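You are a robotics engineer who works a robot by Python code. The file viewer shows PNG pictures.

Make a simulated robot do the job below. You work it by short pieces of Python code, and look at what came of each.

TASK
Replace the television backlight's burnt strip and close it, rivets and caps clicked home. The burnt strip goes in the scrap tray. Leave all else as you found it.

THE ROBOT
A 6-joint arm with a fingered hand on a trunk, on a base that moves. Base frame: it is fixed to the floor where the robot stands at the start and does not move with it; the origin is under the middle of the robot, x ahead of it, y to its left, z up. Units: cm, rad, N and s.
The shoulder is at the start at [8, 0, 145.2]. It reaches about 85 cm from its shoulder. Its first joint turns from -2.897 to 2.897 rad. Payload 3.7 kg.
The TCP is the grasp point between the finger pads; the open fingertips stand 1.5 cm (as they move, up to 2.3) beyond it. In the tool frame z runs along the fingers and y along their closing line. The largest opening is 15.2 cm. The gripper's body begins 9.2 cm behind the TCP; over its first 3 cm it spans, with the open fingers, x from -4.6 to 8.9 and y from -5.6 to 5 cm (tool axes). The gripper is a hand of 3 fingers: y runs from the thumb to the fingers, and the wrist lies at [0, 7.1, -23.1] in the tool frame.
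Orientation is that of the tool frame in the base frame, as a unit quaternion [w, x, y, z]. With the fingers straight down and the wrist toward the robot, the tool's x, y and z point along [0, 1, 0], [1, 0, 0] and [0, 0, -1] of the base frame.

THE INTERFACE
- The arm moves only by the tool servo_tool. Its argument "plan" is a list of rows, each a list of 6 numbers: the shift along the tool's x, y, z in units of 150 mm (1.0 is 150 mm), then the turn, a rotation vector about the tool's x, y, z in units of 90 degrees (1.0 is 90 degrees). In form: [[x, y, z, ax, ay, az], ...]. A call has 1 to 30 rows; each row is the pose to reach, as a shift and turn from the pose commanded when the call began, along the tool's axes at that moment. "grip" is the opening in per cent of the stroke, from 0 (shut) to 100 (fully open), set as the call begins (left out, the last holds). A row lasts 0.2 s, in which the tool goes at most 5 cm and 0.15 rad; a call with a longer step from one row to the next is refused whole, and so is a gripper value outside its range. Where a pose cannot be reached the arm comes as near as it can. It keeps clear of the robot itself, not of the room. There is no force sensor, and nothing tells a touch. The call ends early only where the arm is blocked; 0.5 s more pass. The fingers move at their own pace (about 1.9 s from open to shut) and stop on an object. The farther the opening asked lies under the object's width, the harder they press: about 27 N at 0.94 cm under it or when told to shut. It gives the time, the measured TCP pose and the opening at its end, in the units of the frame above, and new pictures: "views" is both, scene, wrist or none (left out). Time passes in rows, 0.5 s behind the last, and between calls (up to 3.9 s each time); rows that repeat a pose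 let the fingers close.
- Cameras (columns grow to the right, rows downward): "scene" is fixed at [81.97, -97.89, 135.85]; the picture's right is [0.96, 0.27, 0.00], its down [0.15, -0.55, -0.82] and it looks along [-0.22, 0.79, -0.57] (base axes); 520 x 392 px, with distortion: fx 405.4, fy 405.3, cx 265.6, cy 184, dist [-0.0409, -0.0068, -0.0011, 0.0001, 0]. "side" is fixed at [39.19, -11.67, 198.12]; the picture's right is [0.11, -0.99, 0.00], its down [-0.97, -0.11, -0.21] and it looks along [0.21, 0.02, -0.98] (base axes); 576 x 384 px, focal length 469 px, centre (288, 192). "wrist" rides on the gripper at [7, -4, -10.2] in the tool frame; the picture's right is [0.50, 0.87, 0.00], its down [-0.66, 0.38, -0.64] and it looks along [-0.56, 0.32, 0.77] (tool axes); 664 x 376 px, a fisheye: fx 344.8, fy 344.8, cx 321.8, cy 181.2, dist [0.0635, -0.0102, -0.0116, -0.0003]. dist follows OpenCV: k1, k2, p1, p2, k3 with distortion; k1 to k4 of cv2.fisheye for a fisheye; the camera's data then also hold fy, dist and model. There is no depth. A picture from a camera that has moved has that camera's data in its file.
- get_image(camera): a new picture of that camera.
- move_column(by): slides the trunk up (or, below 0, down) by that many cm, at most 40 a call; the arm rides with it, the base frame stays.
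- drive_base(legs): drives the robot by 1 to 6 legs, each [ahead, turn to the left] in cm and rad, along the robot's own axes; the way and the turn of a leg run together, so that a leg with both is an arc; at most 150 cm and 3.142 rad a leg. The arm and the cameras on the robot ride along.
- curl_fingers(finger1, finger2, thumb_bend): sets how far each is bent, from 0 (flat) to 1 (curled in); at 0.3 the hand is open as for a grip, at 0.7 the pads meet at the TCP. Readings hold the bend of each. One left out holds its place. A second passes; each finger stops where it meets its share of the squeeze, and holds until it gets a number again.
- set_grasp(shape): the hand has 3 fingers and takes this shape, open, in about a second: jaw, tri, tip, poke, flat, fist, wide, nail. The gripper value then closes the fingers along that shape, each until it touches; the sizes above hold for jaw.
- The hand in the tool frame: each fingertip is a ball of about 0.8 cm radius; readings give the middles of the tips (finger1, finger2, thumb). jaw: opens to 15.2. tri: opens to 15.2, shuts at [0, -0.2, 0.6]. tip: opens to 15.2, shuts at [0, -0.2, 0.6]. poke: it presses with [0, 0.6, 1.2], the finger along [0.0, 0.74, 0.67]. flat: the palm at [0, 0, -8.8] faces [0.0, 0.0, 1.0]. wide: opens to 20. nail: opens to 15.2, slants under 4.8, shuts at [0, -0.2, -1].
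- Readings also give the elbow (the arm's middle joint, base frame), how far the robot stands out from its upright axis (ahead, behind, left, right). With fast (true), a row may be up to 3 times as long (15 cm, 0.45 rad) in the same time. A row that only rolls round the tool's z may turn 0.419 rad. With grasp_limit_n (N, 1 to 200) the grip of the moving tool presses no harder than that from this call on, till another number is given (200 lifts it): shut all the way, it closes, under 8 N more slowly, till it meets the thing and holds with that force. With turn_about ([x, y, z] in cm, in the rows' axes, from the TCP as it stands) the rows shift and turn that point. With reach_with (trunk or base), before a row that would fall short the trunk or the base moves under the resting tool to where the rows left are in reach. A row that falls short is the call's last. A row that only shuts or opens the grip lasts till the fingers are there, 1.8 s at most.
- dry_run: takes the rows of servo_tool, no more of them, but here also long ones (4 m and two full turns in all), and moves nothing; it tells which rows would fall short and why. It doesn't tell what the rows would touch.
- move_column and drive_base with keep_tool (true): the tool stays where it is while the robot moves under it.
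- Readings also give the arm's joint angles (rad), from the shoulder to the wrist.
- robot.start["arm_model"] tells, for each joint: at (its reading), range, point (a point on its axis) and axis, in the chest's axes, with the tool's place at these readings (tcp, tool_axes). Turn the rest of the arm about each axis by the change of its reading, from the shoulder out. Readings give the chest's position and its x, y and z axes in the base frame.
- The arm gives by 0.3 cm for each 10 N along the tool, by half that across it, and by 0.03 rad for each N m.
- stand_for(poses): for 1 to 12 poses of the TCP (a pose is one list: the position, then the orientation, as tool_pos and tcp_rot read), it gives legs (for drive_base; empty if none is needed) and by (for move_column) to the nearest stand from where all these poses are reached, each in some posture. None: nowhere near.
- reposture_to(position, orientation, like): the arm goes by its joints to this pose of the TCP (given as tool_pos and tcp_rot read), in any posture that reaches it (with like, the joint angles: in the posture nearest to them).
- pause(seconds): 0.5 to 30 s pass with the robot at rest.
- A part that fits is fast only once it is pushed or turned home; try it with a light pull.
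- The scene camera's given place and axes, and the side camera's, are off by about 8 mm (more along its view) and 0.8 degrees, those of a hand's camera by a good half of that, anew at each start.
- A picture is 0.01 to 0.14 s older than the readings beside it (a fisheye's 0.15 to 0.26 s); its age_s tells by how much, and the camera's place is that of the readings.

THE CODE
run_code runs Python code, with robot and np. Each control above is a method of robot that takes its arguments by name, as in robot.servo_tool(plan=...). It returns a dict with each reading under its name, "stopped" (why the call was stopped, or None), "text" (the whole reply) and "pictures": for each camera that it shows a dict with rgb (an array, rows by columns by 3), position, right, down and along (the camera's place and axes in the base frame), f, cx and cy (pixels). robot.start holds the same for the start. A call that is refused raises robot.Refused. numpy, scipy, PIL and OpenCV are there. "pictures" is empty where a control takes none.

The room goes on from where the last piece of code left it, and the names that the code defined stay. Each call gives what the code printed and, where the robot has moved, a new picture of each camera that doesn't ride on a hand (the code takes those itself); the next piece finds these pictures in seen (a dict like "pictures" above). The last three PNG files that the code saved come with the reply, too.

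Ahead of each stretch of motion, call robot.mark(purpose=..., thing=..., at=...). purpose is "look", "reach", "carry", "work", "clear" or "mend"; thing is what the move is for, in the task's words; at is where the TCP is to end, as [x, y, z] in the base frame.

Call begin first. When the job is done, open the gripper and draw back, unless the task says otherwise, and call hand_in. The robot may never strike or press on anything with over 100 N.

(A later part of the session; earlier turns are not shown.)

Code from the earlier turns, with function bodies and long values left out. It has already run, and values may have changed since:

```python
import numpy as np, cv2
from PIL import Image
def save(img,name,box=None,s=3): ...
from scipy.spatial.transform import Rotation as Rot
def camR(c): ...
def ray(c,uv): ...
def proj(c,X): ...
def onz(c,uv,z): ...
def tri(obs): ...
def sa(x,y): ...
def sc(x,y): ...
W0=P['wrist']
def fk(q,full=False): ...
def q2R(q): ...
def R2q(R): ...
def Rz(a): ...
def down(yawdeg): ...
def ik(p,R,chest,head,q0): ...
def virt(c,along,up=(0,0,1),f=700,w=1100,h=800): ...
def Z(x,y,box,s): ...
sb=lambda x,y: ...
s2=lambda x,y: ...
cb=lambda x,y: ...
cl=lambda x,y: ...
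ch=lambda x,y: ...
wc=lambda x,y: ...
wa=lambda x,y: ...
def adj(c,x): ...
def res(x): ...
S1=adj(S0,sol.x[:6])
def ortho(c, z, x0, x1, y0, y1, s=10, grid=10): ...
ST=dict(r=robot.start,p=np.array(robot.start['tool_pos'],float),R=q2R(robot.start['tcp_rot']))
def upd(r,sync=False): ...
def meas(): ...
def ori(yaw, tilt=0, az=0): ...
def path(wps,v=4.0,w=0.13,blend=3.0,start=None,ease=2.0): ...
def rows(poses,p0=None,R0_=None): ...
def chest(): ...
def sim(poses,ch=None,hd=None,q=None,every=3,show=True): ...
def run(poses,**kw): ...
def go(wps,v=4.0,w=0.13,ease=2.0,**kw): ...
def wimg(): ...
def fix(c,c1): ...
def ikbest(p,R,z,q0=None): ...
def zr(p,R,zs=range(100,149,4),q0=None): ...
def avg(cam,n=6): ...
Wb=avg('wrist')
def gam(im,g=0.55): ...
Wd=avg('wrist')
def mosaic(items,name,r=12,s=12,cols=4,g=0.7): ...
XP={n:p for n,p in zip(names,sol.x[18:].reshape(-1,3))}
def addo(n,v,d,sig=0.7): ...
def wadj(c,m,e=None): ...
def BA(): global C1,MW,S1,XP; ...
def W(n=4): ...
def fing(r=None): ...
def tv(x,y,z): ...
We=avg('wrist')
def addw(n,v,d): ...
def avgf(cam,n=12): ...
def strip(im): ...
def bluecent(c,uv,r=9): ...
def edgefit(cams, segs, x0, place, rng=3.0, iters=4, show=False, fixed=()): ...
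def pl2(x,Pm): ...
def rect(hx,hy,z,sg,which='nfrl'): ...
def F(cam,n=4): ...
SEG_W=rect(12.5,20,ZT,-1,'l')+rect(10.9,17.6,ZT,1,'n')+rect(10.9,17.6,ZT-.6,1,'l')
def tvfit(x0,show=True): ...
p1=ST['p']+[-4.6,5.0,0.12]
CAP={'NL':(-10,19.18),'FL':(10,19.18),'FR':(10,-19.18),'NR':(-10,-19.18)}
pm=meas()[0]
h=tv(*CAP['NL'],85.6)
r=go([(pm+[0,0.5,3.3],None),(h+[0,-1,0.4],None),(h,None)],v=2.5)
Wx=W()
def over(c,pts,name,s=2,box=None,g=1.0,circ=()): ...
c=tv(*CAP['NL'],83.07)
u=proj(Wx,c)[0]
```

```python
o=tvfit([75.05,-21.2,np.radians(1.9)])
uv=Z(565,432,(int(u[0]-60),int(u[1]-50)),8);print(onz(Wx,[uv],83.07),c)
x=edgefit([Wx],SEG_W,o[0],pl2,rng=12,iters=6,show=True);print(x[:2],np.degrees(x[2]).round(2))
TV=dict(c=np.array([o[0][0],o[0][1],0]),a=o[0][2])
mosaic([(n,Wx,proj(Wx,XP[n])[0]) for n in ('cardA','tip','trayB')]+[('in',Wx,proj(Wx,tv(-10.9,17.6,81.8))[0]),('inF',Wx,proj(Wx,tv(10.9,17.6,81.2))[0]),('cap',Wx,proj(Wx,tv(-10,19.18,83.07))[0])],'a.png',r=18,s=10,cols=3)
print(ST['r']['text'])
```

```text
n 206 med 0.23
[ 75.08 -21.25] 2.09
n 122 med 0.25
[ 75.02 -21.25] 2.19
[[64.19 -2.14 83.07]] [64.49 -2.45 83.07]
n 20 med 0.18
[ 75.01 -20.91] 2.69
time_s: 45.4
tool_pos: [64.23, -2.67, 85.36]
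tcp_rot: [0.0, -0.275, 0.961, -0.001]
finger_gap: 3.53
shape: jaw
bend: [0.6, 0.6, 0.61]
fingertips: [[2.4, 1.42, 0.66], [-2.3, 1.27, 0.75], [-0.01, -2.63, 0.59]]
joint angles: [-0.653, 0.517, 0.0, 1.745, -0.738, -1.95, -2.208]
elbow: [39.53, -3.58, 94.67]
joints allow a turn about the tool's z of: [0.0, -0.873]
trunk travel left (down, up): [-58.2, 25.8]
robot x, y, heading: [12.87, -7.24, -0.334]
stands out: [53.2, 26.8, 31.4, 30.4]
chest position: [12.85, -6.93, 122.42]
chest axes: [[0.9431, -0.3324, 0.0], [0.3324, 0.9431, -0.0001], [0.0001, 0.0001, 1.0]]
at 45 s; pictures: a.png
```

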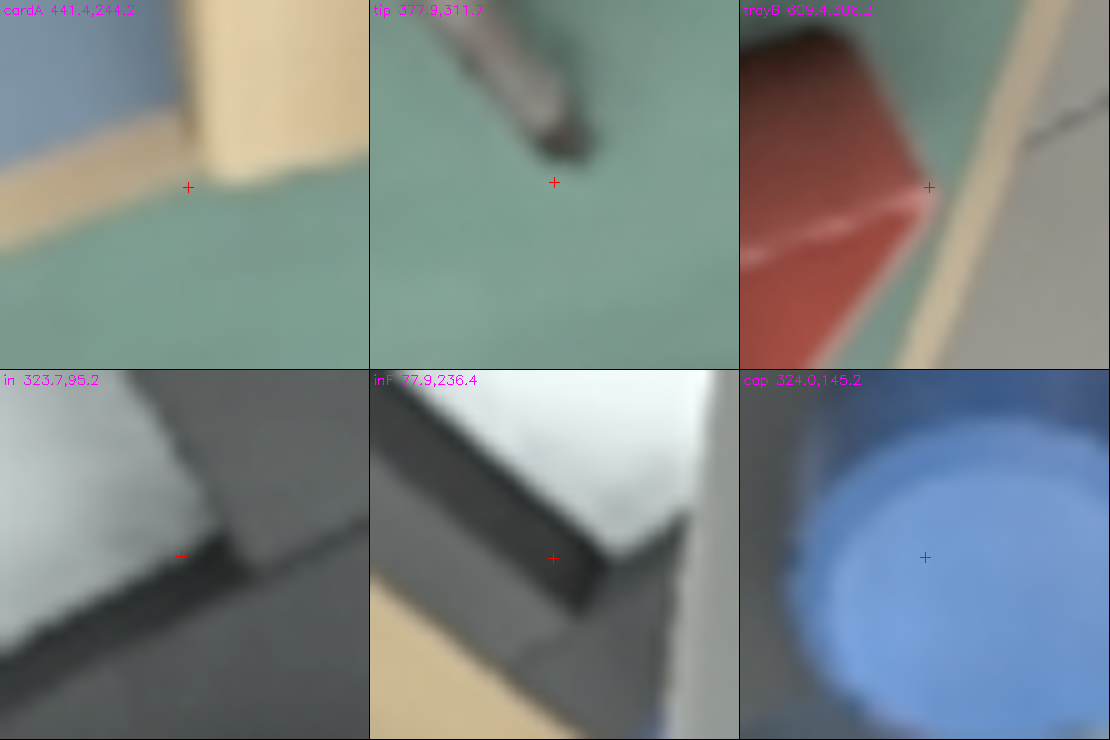

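```python
def shift(d,R=None): return (ST['p']+np.array(d,float),R)
def tomeas(p):  # commanded point that brings the measured TCP to p
    return ST['p']+(np.array(p,float)-meas()[0])
cNL=np.array([64.19,-2.14,83.35])
g=tomeas(cNL)
r=go([(g+[0,0,1.3],None),(g,None)],v=1.0);fing()
Wx=W();p,R=meas();f=np.array(r['fingertips'])@R.T+p
c=np.array([64.19,-2.14,83.07]);u=proj(Wx,c)[0]
over(Wx,[c]+list(f),'a.png',5,(u[0]-110,u[1]-60,u[0]+110,u[1]+110),0.8,[(c,.75),(c-[0,0,1.27],.85)])
print(proj(Wx,f),u)
```

```text
t 46.8 at [64.27 -2.17 83.43] err [-0.18 -0.25 -0.16] rot 0.003 gap 3.54 q [-0.66  0.49  1.7  -0.72 -1.9  -2.15]
bend [0.6, 0.6, 0.61] tips tool [[2.4, 1.42, 0.66], [-2.3, 1.27, 0.75], [-0.01, -2.63, 0.59]] 
 world [[61.48, -2.23, 82.78], [65.55, 0.12, 82.68], [65.67, -4.4, 82.84]]
[[391.55 130.57]
 [325.38 205.8 ]
 [266.38 132.75]] [329.17 163.87]
at 47 s; pictures: scene, side, a.png
```

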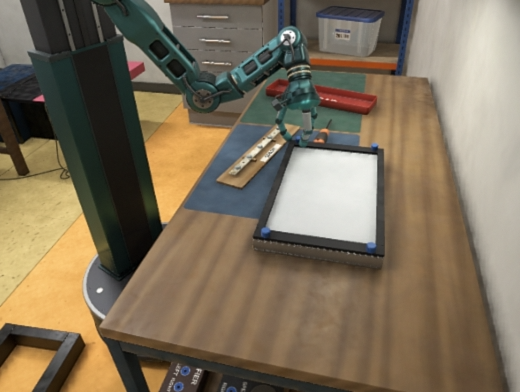

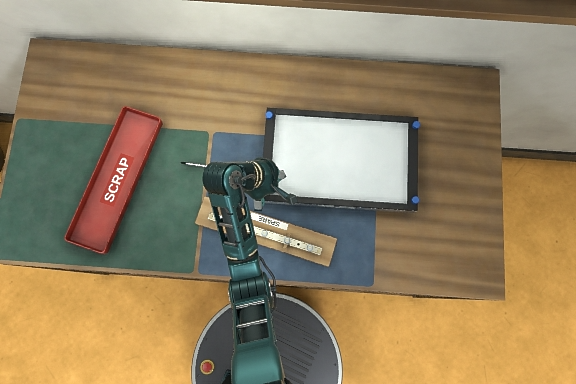

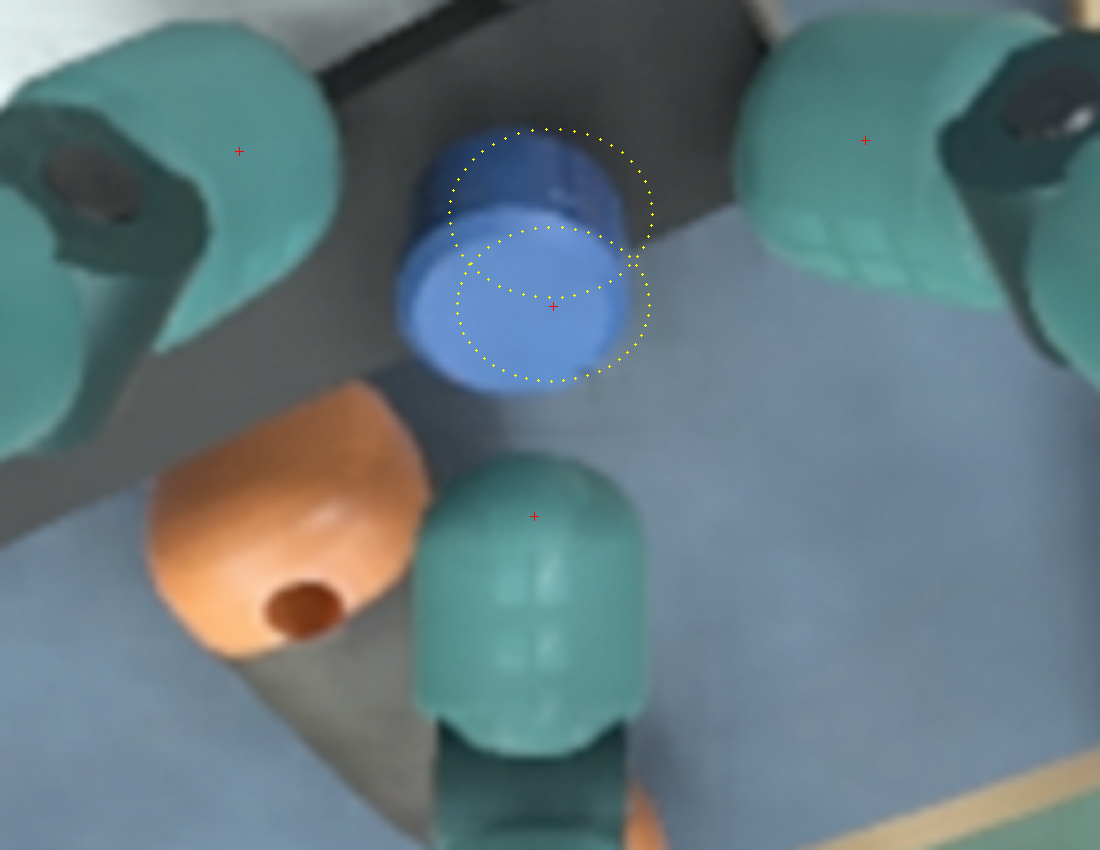

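```python
rr=robot.get_image(camera='wrist');print(rr.keys());print(rr['text']);print(rr['pictures']['wrist']['age_s'],rr['pictures']['wrist']['position'],Wx['position'],wadj(rr['pictures']['wrist'],MW)['position'])
Wy=W();
over(Wy,[c]+list(f),'a.png',5,(u[0]-110,u[1]-60,u[0]+110,u[1]+110),0.8,[(c,.75),(c-[0,0,1.27],.85)])
print(robot.get_image(camera='wrist')['text'])
```

```text
dict_keys(['stopped', 'text', 'taken', 'pictures'])
taken
0.253 [60.64 -9.17 93.69] [60.61 -9.37 93.84] [60.61 -9.37 93.84]
taken
at 47 s; pictures: a.png
```

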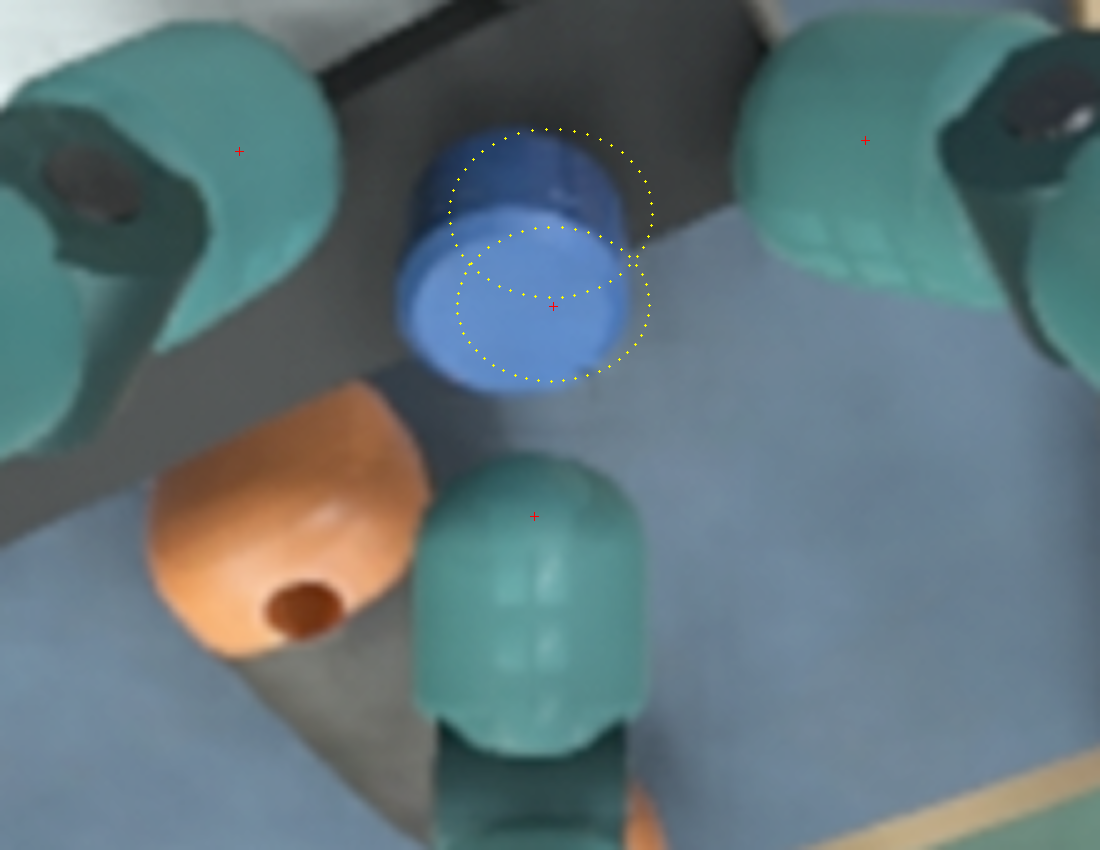

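```python
g=ST['p']+[0.16,-0.09,-0.05]
r=run([(g,ST['R'])]*4,grip=0,grasp_limit_n=15);fing()
GP={};GP['NL']=dict(cmd=ST['p'].copy(),R=ST['R'].copy(),meas=meas()[0],r=r)
Wg=W();save(Wg['rgb'],'a.png',(220,100,440,270),5)
```

```text
t 48.1 at [64.52 -2.21 83.31] err [-0.09 -0.2  -0.23] rot 0.003 gap 2.46 q [-0.66  0.5   1.69 -0.72 -1.9  -2.15]
bend [0.59, 0.68, 0.62] tips tool [[2.4, 1.42, 0.66], [-0.96, 0.63, 0.75], [-0.02, -2.39, 0.61]] 
 world [[61.73, -2.27, 82.66], [65.0, -1.17, 82.56], [65.8, -4.23, 82.7]]
at 48 s; pictures: scene, side, a.png
```

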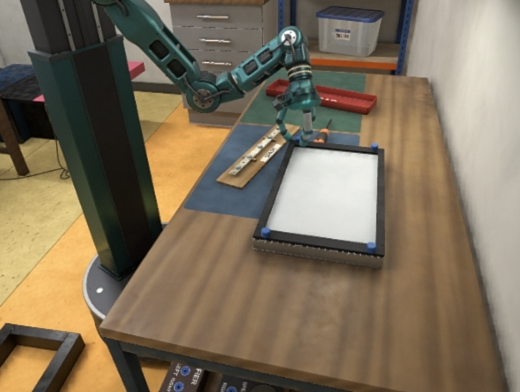

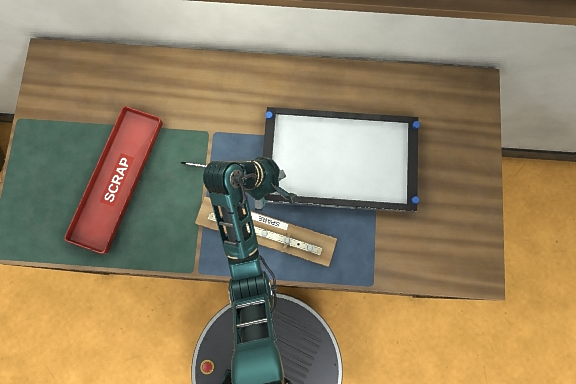

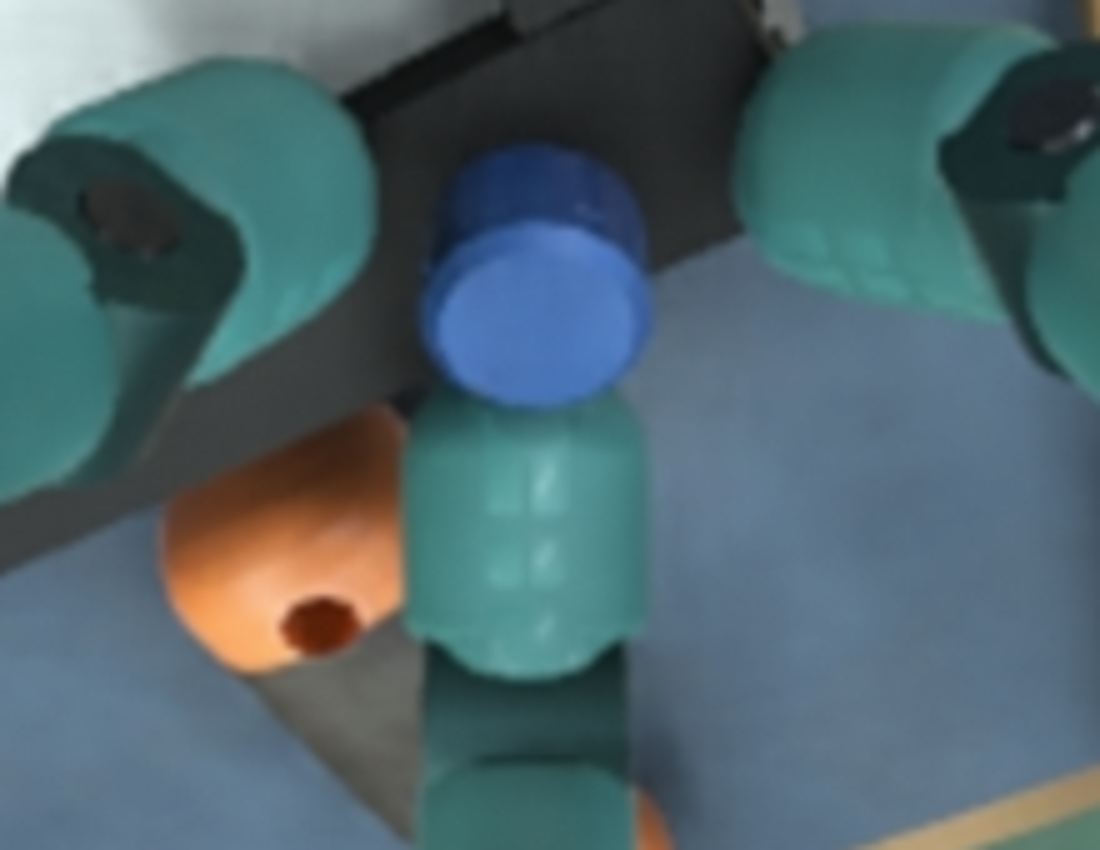

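```python
Wg=W();save(Wg['rgb'],'a.png',(220,100,440,270),4)
r=upd(robot.pause(seconds=0.5));fing();print(r['text'])
Wg=W();save(Wg['rgb'],'b.png',(220,100,440,270),4)
```

```text
bend [0.6, 0.68, 0.62] tips tool [[2.35, 1.31, 0.7], [-1.03, 0.71, 0.61], [-0.02, -2.39, 0.61]] 
 world [[61.79, -2.36, 82.68], [64.98, -1.1, 82.75], [65.75, -4.27, 82.76]]
time_s: 48.6
tool_pos: [64.48, -2.24, 83.37]
tcp_rot: [-0.002, -0.273, 0.962, -0.001]
finger_gap: 2.52
shape: jaw
bend: [0.6, 0.68, 0.62]
fingertips: [[2.35, 1.31, 0.7], [-1.03, 0.71, 0.61], [-0.02, -2.39, 0.61]]
joint angles: [-0.66, 0.496, 0.0, 1.691, -0.723, -1.902, -2.152]
elbow: [38.62, -3.56, 94.15]
trunk travel left (down, up): [-58.2, 25.8]
robot x, y, heading: [12.87, -7.24, -0.334]
stands out: [53.1, 26.8, 32.0, 30.4]
chest position: [12.74, -7.06, 122.4]
chest axes: [[0.9431, -0.3324, 0.0006], [0.3324, 0.9431, 0.0003], [-0.0007, 0.0, 1.0]]
at 49 s; pictures: scene, side, a.png, b.png
```

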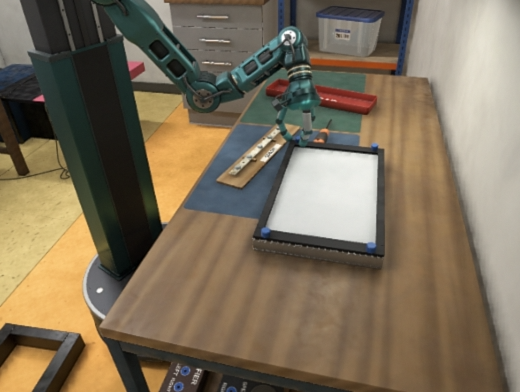

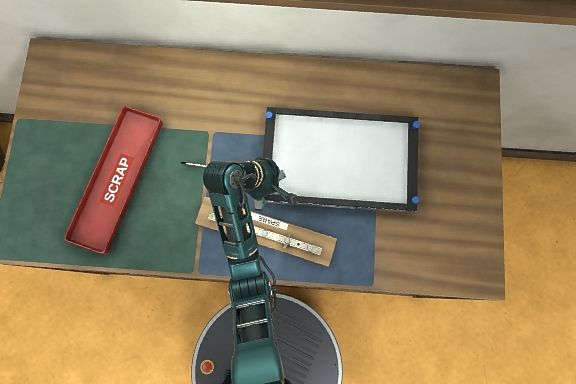

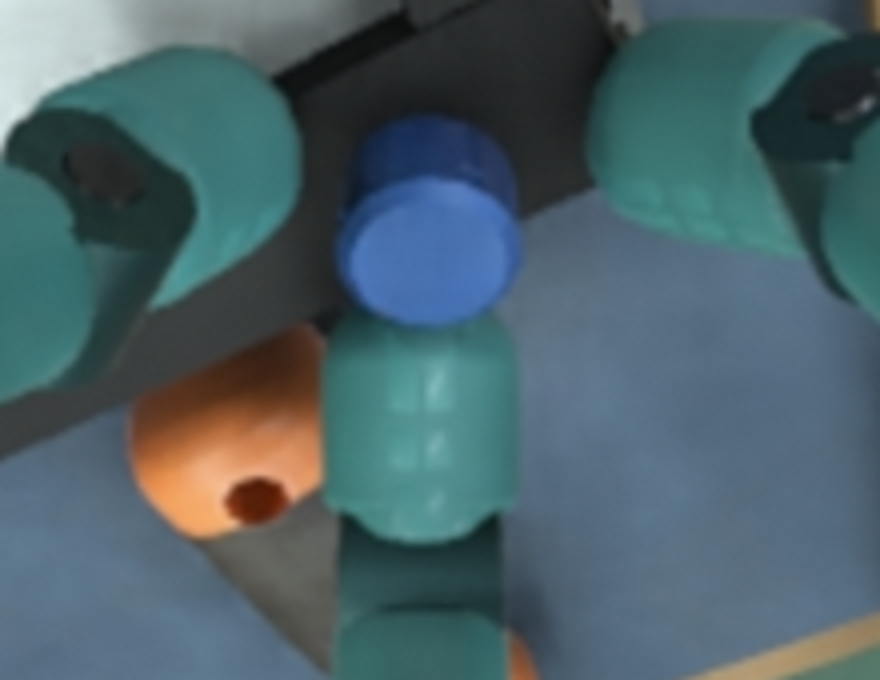

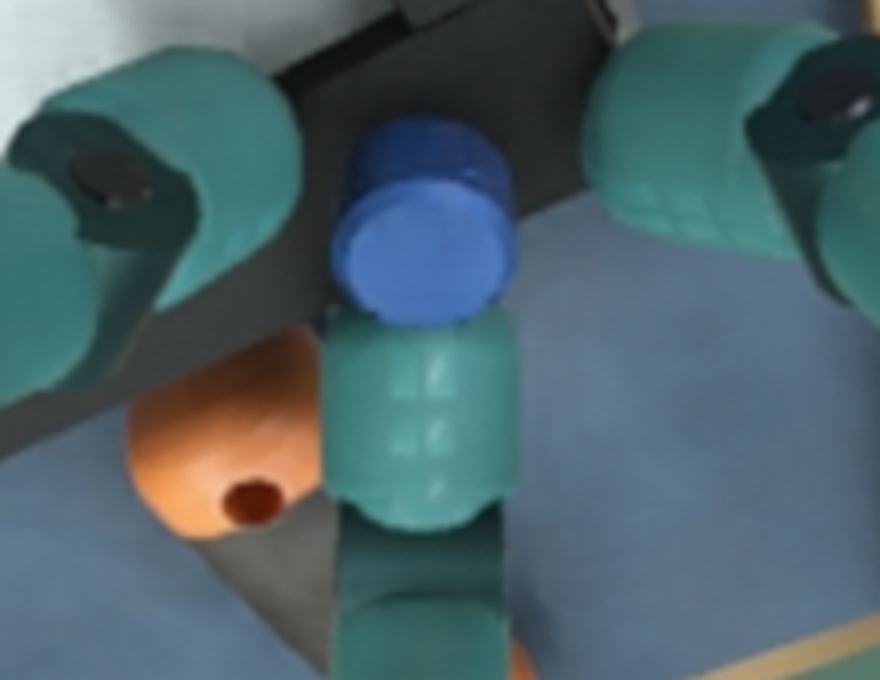

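```python
g=ST['p']+[0,0,0.16]
r=run([(g,ST['R'])]*3);fing()
Wg=W();save(Wg['rgb'],'b.png',(220,100,440,270),4)
```

```text
t 49.2 at [64.47 -2.24 83.37] err [-0.14 -0.23 -0.33] rot 0.005 gap 2.52 q [-0.66  0.5   1.7  -0.72 -1.9  -2.15]
bend [0.6, 0.68, 0.62] tips tool [[2.35, 1.31, 0.7], [-1.03, 0.71, 0.61], [-0.02, -2.39, 0.61]] 
 world [[61.78, -2.36, 82.68], [64.97, -1.1, 82.75], [65.74, -4.27, 82.76]]
at 49 s; pictures: scene, side, b.png
```

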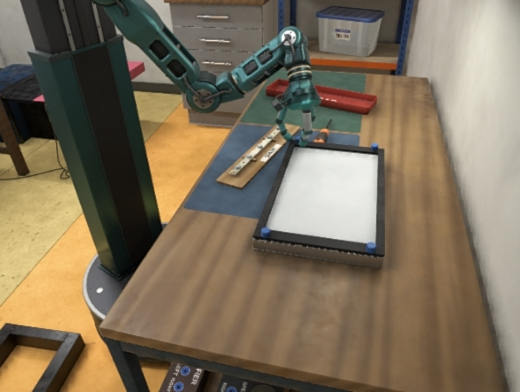

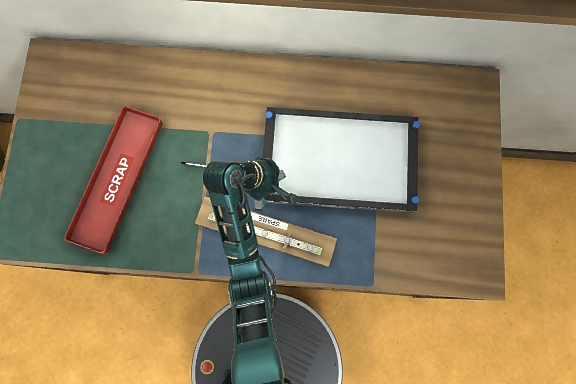

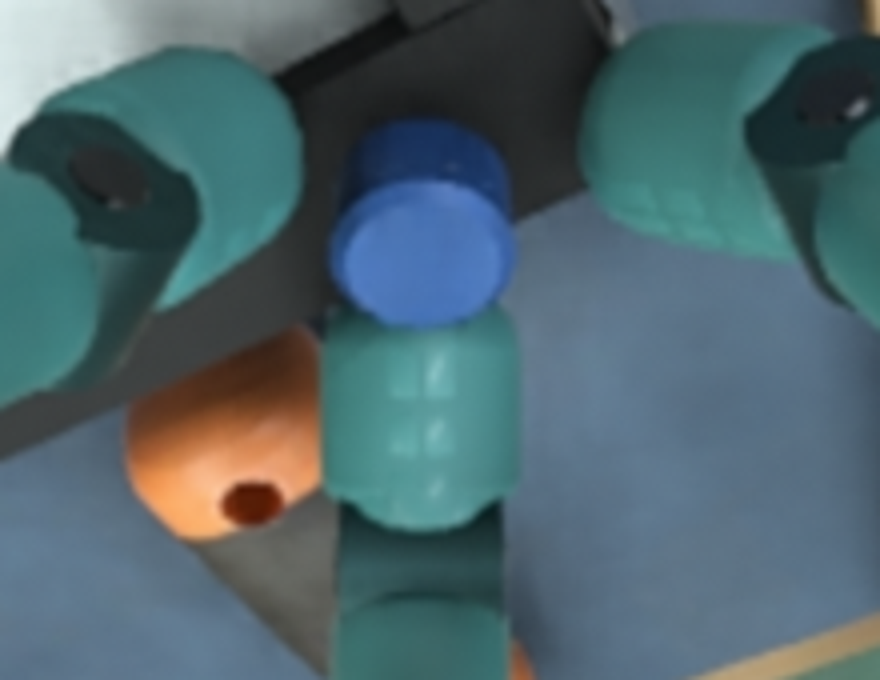

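```python
g=ST['p']+[0,0,0.17]
r=run([(g,ST['R'])]*3,grip=0);fing();print(r['chest position'],r['chest axes'])
Wg=W();save(Wg['rgb'],'b.png',(220,100,440,270),4)
```

```text
t 49.9 at [64.47 -2.24 83.38] err [-0.14 -0.23 -0.49] rot 0.007 gap 2.52 q [-0.66  0.5   1.7  -0.72 -1.9  -2.15]
bend [0.6, 0.68, 0.62] tips tool [[2.35, 1.31, 0.7], [-1.03, 0.71, 0.61], [-0.02, -2.39, 0.61]] 
 world [[61.78, -2.36, 82.69], [64.97, -1.1, 82.76], [65.74, -4.27, 82.77]]
[12.8, -7.03, 122.46] [[0.9431, -0.3325, -0.0001], [0.3325, 0.9431, 0.0], [0.0001, 0.0, 1.0]]
at 50 s; pictures: scene, side, b.png
```

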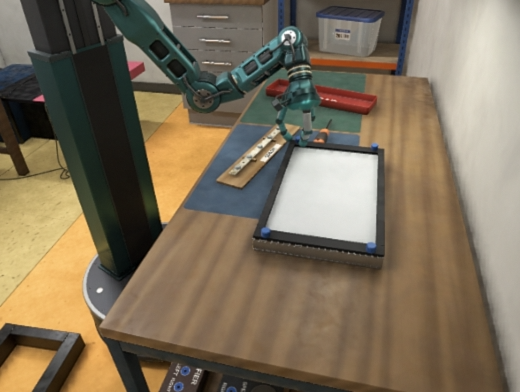

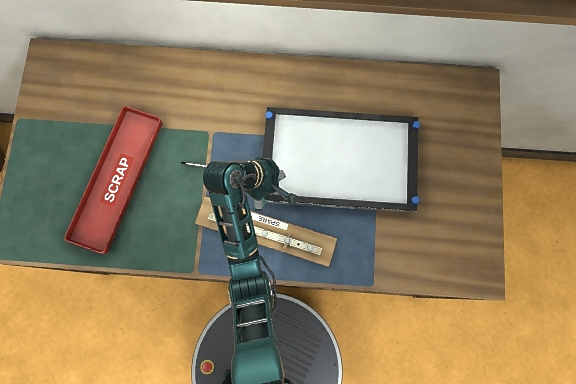

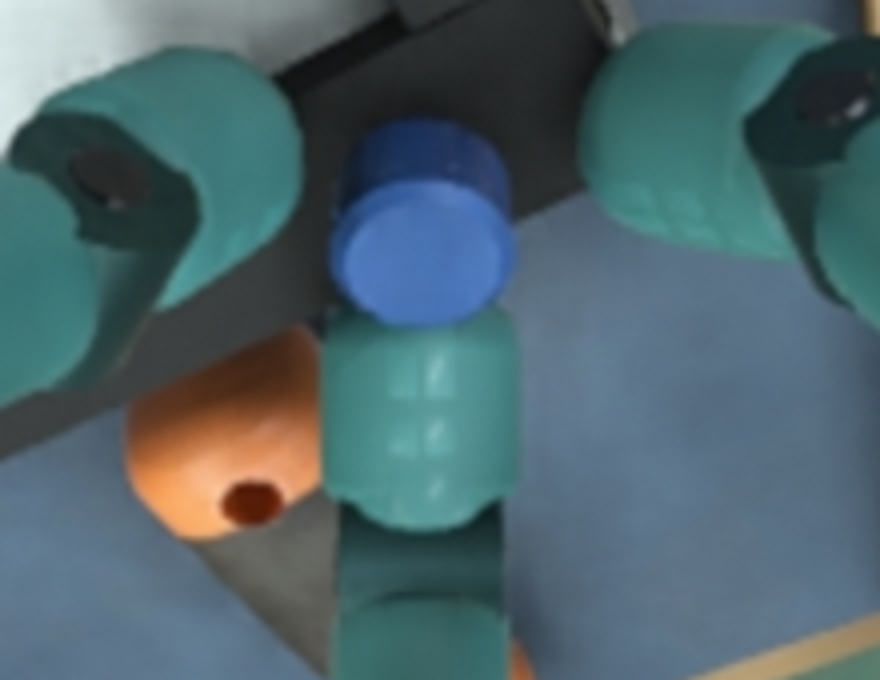

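```python
def toolcam(c,m):
    p,R=c['tp'],c['tR'];d=dict(c)
    d['position']=R.T@(c['position']-p)
    for k in('right','down','along'): d[k]=R.T@c[k]
    return d if m is None else wadj(d,m)
W0['tp']=np.array(robot.start['tool_pos']);W0['tR']=q2R(robot.start['tcp_rot']);W0['r']=robot.start
for c in (W0,Wb,Wd,We): 
    t=toolcam(c,None);print(t['position'].round(3),t['along'].round(4),t['right'].round(4))
tiles=[]
for c,m in ((Wb,MW),(Wd,MW),(Wy,None)):
    t=toolcam(c,m);f=np.array(c['r']['fingertips']) if c is not Wy else np.array([[2.4,1.42,0.66],[-2.3,1.27,0.75],[-0.01,-2.63,0.59]])
    row=[]
    for k in range(3):
        u=proj(t,f[k])[0];x0,y0=int(u[0]-38),int(u[1]-38)
        im=cv2.resize(gam(c['rgb'][y0:y0+76,x0:x0+76],.8),None,fx=5,fy=5,interpolation=cv2.INTER_CUBIC)
        d=f[k]-t['position'];d/=np.linalg.norm(d);e1=np.cross(d,[0,0,1]);e1/=np.linalg.norm(e1);e2=np.cross(d,e1)
        a=np.linspace(0,6.283,40)[:,None]
        for q in (proj(t,f[k]+0.85*(np.cos(a)*e1+np.sin(a)*e2))-[x0,y0]+.5)*5: cv2.circle(im,(int(q[0]),int(q[1])),1,(255,0,0),-1)
        row.append(im)
    tiles.append(np.hstack(row))
save(np.vstack(tiles),'a.png',None,1)
```

```text
[  6.87  -3.93 -10.14] [-0.56  0.32  0.76] [0.5  0.87 0.  ]
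[  7.05  -3.91 -10.27] [-0.56  0.32  0.77] [0.5  0.87 0.  ]
[  6.96  -4.02 -10.12] [-0.56  0.32  0.77] [0.5  0.87 0.  ]
[  7.08  -4.12 -10.17] [-0.56  0.32  0.77] [ 0.5   0.87 -0.  ]
at 50 s; pictures: a.png
```

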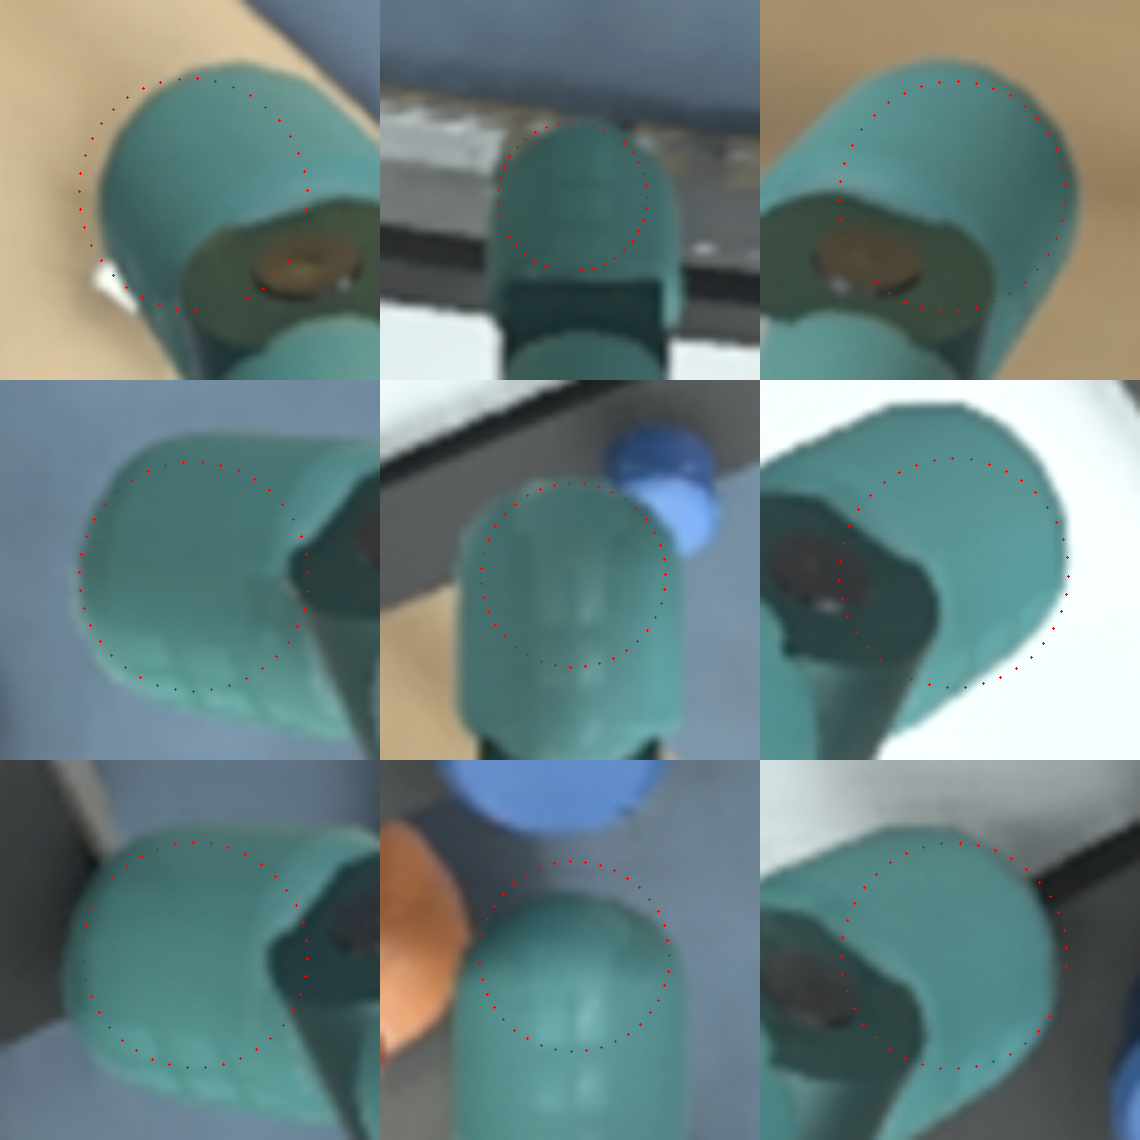

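```python
MOUNT_P=np.array([7.0,-4.03,-10.2])
MOUNT_R=np.mean([camR(toolcam(c,None)).T for c in (W0,Wb,Wd,We)],0);U_,_,Vt=np.linalg.svd(MOUNT_R);MOUNT_R=U_@Vt;print(MOUNT_R.round(4).tolist())
def campose(c):  # tool pose from a raw wrist picture's data
    R=camR(c).T@MOUNT_R.T;return c['position']-R@MOUNT_P,R
raw=avg('wrist');print(campose(raw)[0],meas()[0],Rot.from_matrix(campose(raw)[1]@meas()[1].T).as_rotvec()*1000)
Wg=wadj(raw,MW)
save(gam(Wg['rgb'],.7),'a.png',None,2)
p,R=campose(raw);f=np.array(ST['r']['fingertips'])@R.T+p;print(f)
im=ortho(Wg,81.8,59,70,-9,3,80,1)
for q in f: cv2.circle(im,(int((3-q[1])*80),int((70-q[0])*80)),64,(255,255,0),1)
save(gam(im,.7),'b.png',None,1)
```

```text
[[0.5003, -0.6625, -0.5575], [0.8658, 0.383, 0.3219], [0.0003, -0.6437, 0.7652]]
[64.59 -2.25 83.38] [64.47 -2.24 83.38] [ 2.07 -1.01  2.29]
[[61.9  -2.38 82.69]
 [65.09 -1.11 82.77]
 [65.86 -4.27 82.77]]
at 50 s; pictures: a.png, b.png
```

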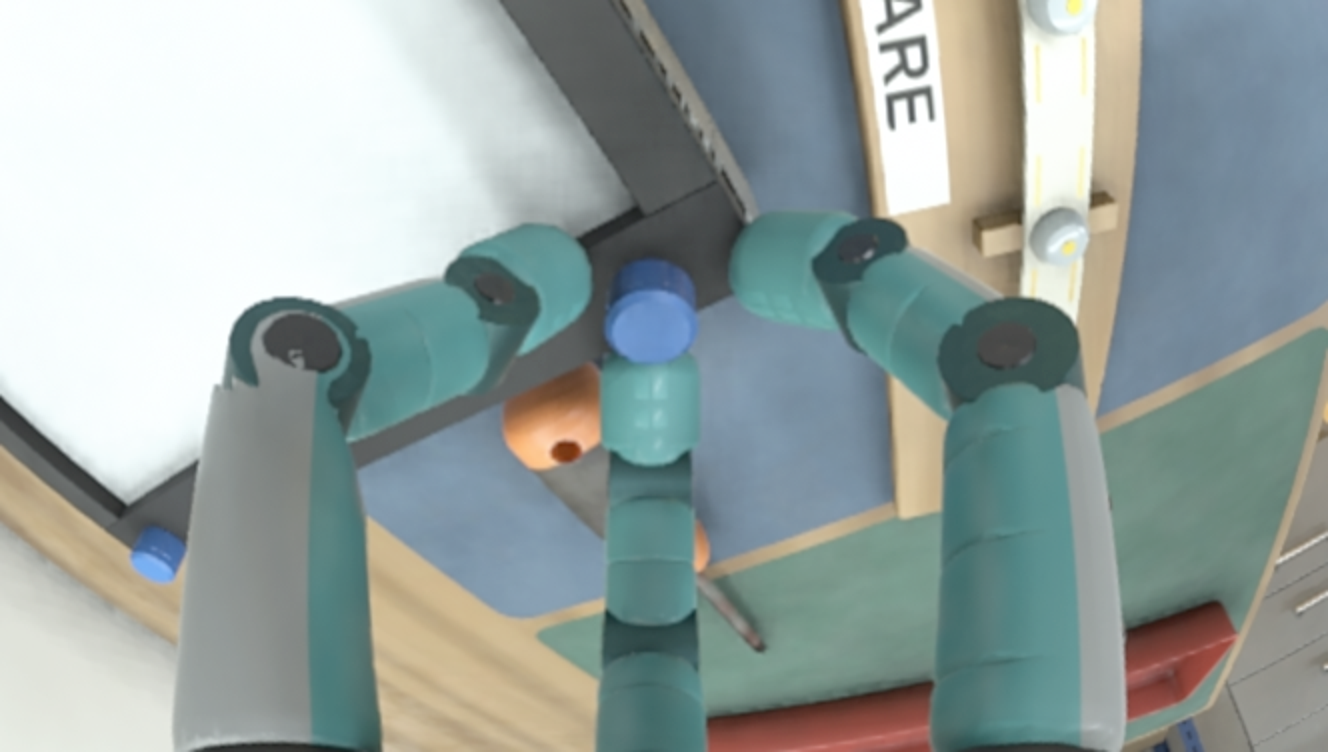

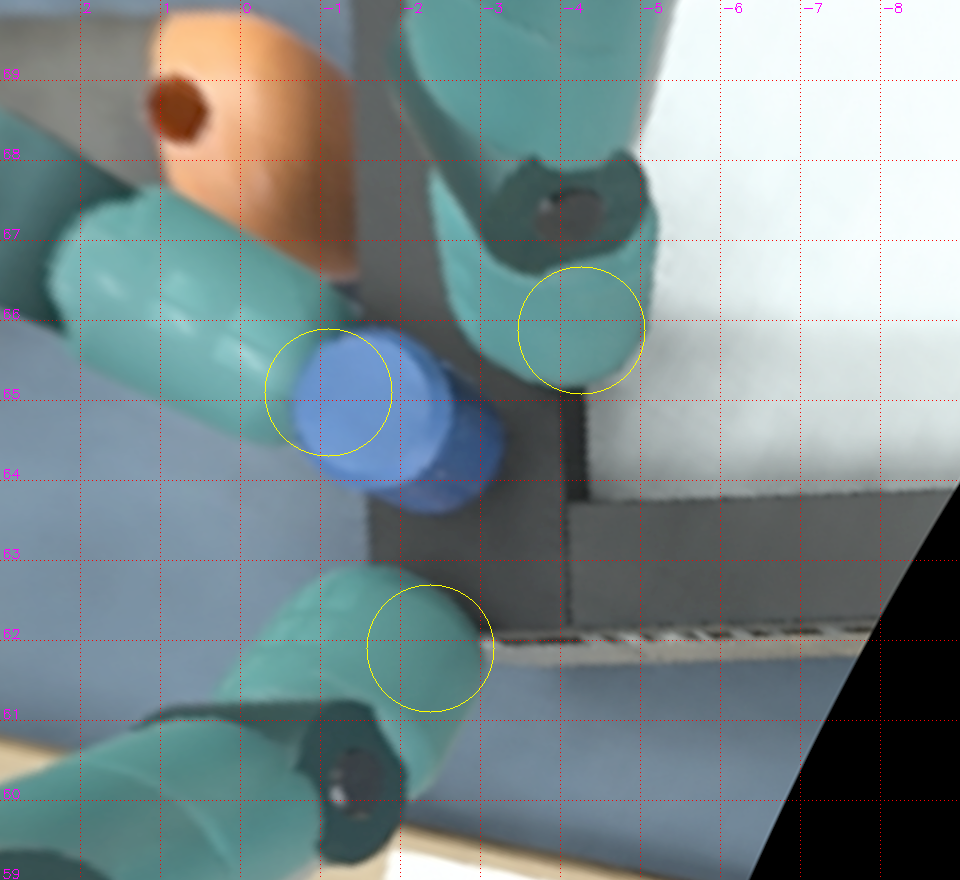

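```python
def cp(): return campose(robot.get_image(camera='wrist')['pictures']['wrist'])
g=ST['p']+[-0.05,-0.08,0.15]
r=run([(g,ST['R'])]*3,grip=0);fing();print(r['chest position'],r['chest axes'],cp()[0])
Wg=W();save(Wg['rgb'],'b.png',(220,100,440,270),4)
```

```text
t 51.0 at [64.52 -2.23 83.95] err [-0.04 -0.14 -0.07] rot 0.004 gap 2.2 q [-0.66  0.5   1.71 -0.72 -1.91 -2.16]
bend [0.67, 0.71, 0.63] tips tool [[1.43, 0.79, 0.31], [-0.7, 0.44, 0.33], [0.06, -1.79, 0.36]] 
 world [[62.89, -2.32, 83.63], [64.88, -1.49, 83.62], [65.42, -3.78, 83.59]]
[12.79, -6.98, 122.47] [[0.9432, -0.3321, 0.0002], [0.3321, 0.9432, -0.0005], [0.0, 0.0005, 1.0]] [64.56 -2.13 83.96]
at 51 s; pictures: scene, side, b.png
```

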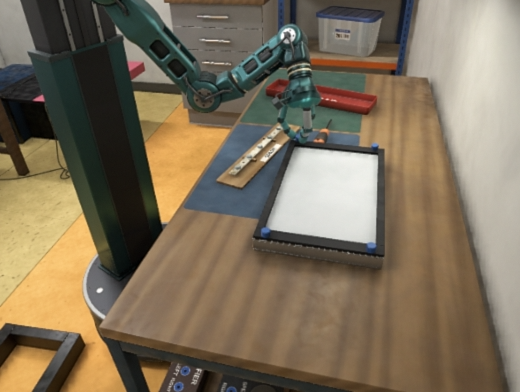

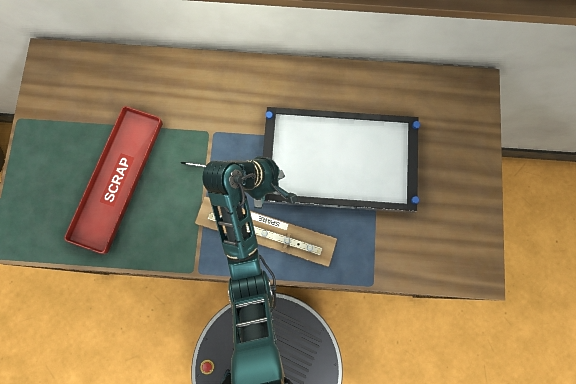

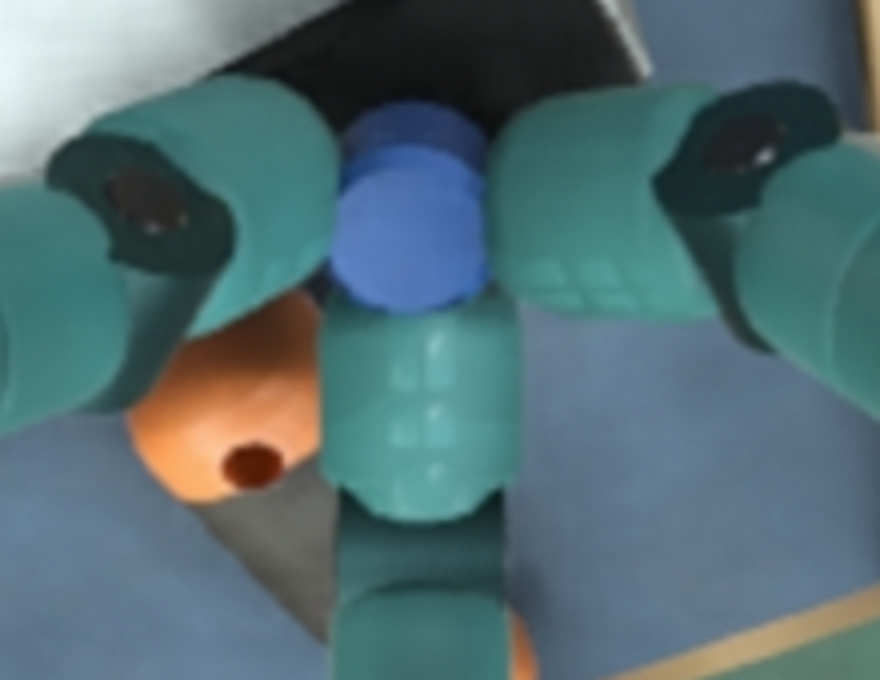

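```python
robot.mark(purpose="mend",thing="near left cap",at=[64.42,-2.43,83.62])
pc=cp()[0];g=ST['p']+np.array([64.42,-2.43,83.62])-pc
r=run([(ST['p']+[-0.05,-0.1,0],ST['R']),(g+[0,0,0.3],ST['R']),(g+[0,0,0.1],ST['R']),(g,ST['R'])],grip=19);fing();print(cp()[0])
Wg=W();save(Wg['rgb'],'a.png',(220,100,440,270),4)
r=run([(g,ST['R'])]*3,grip=0);fing();print(r['chest axes'],cp()[0])
Wg=W();save(Wg['rgb'],'b.png',(220,100,440,270),4)
```

```text
t 52.3 at [64.43 -2.53 83.49] err [ 0.01 -0.14 -0.19] rot 0.003 gap 2.4 q [-0.65  0.49  1.71 -0.72 -1.9  -2.16]
bend [0.66, 0.67, 0.63] tips tool [[1.52, 0.92, 0.4], [-1.15, 0.76, 0.61], [-0.01, -1.86, 0.55]] 
 world [[62.65, -2.55, 83.09], [65.01, -1.28, 82.88], [65.42, -4.1, 82.94]]
[64.42 -2.62 83.44]
t 53.6 at [64.27 -2.7  83.37] err [-0.15 -0.31 -0.31] rot 0.003 gap 1.42 q [-0.65  0.49  1.71 -0.72 -1.9  -2.16]
bend [0.67, 0.67, 0.67] tips tool [[1.25, 0.74, 0.54], [-1.2, 0.68, 0.51], [-0.01, -1.36, 0.57]] 
 world [[62.82, -2.73, 82.83], [64.93, -1.49, 82.86], [64.99, -3.85, 82.8]]
[[0.9431, -0.3325, 0.0001], [0.3325, 0.9431, 0.0001], [-0.0001, 0.0, 1.0]] [64.51 -2.49 83.37]
at 54 s; pictures: scene, side, a.png, b.png
```

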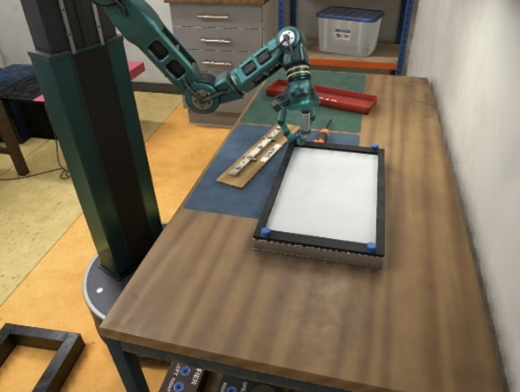

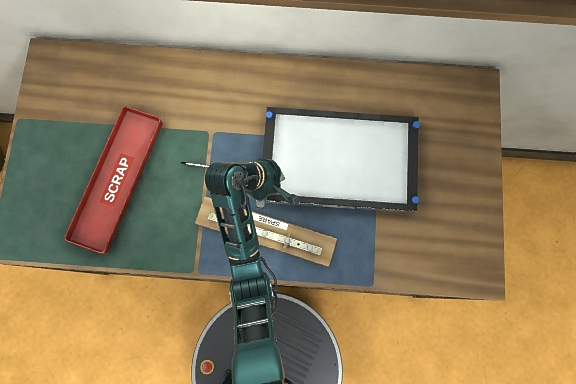

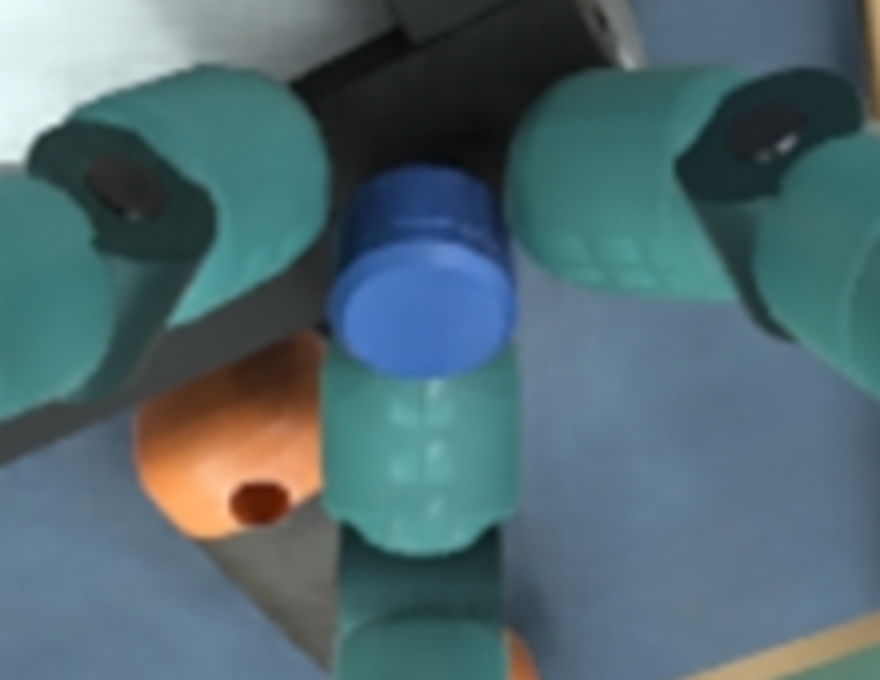

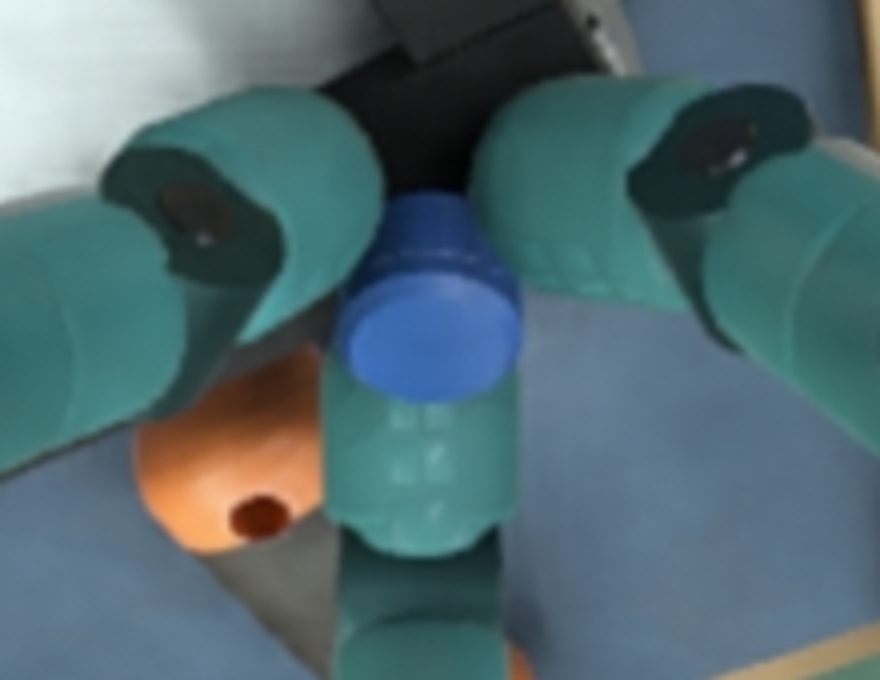

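```python
robot.mark(purpose="work",thing="pull the near left cap",at=[64.45,-2.45,86.9])
r=go([(ST['p']+[0,0,1.5],None),(ST['p']+[0,0,3.5],None)],v=0.9);fing();print(cp()[0])
```

```text
t 55.2 at [64.36 -2.62 86.99] err [-0.06 -0.23 -0.19] rot 0.002 gap 1.41 q [-0.65  0.54  1.77 -0.75 -1.98 -2.24]
bend [0.67, 0.67, 0.67] tips tool [[1.25, 0.74, 0.54], [-1.2, 0.68, 0.51], [-0.01, -1.36, 0.57]] 
 world [[62.91, -2.65, 86.45], [65.02, -1.41, 86.48], [65.09, -3.77, 86.42]]
[64.46 -2.57 87.04]
at 55 s; pictures: scene, side
```

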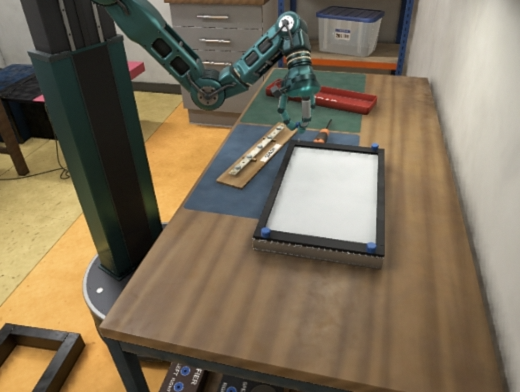

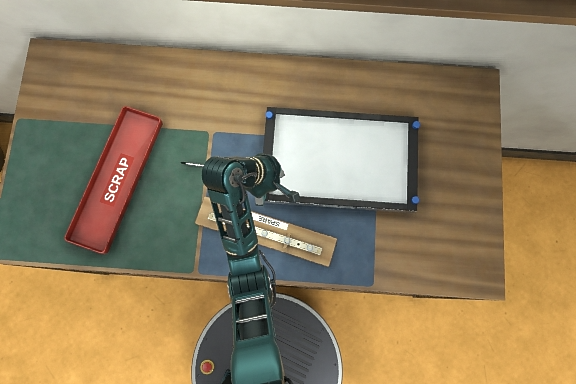

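```python
raw=avg('wrist');Wg=wadj(raw,MW);print(campose(raw)[0]);save(gam(Wg['rgb'],.7),'a.png',(220,40,440,240),5)
Cx=F('scene',8);u=proj(Cx,[64.4,-2.4,84.5])[0].astype(int);save(gam(Cx['rgb'],.7),'b.png',(u[0]-35,u[1]-35,u[0]+35,u[1]+30),14)
```

```text
[64.46 -2.57 87.04]
at 55 s; pictures: a.png, b.png
```

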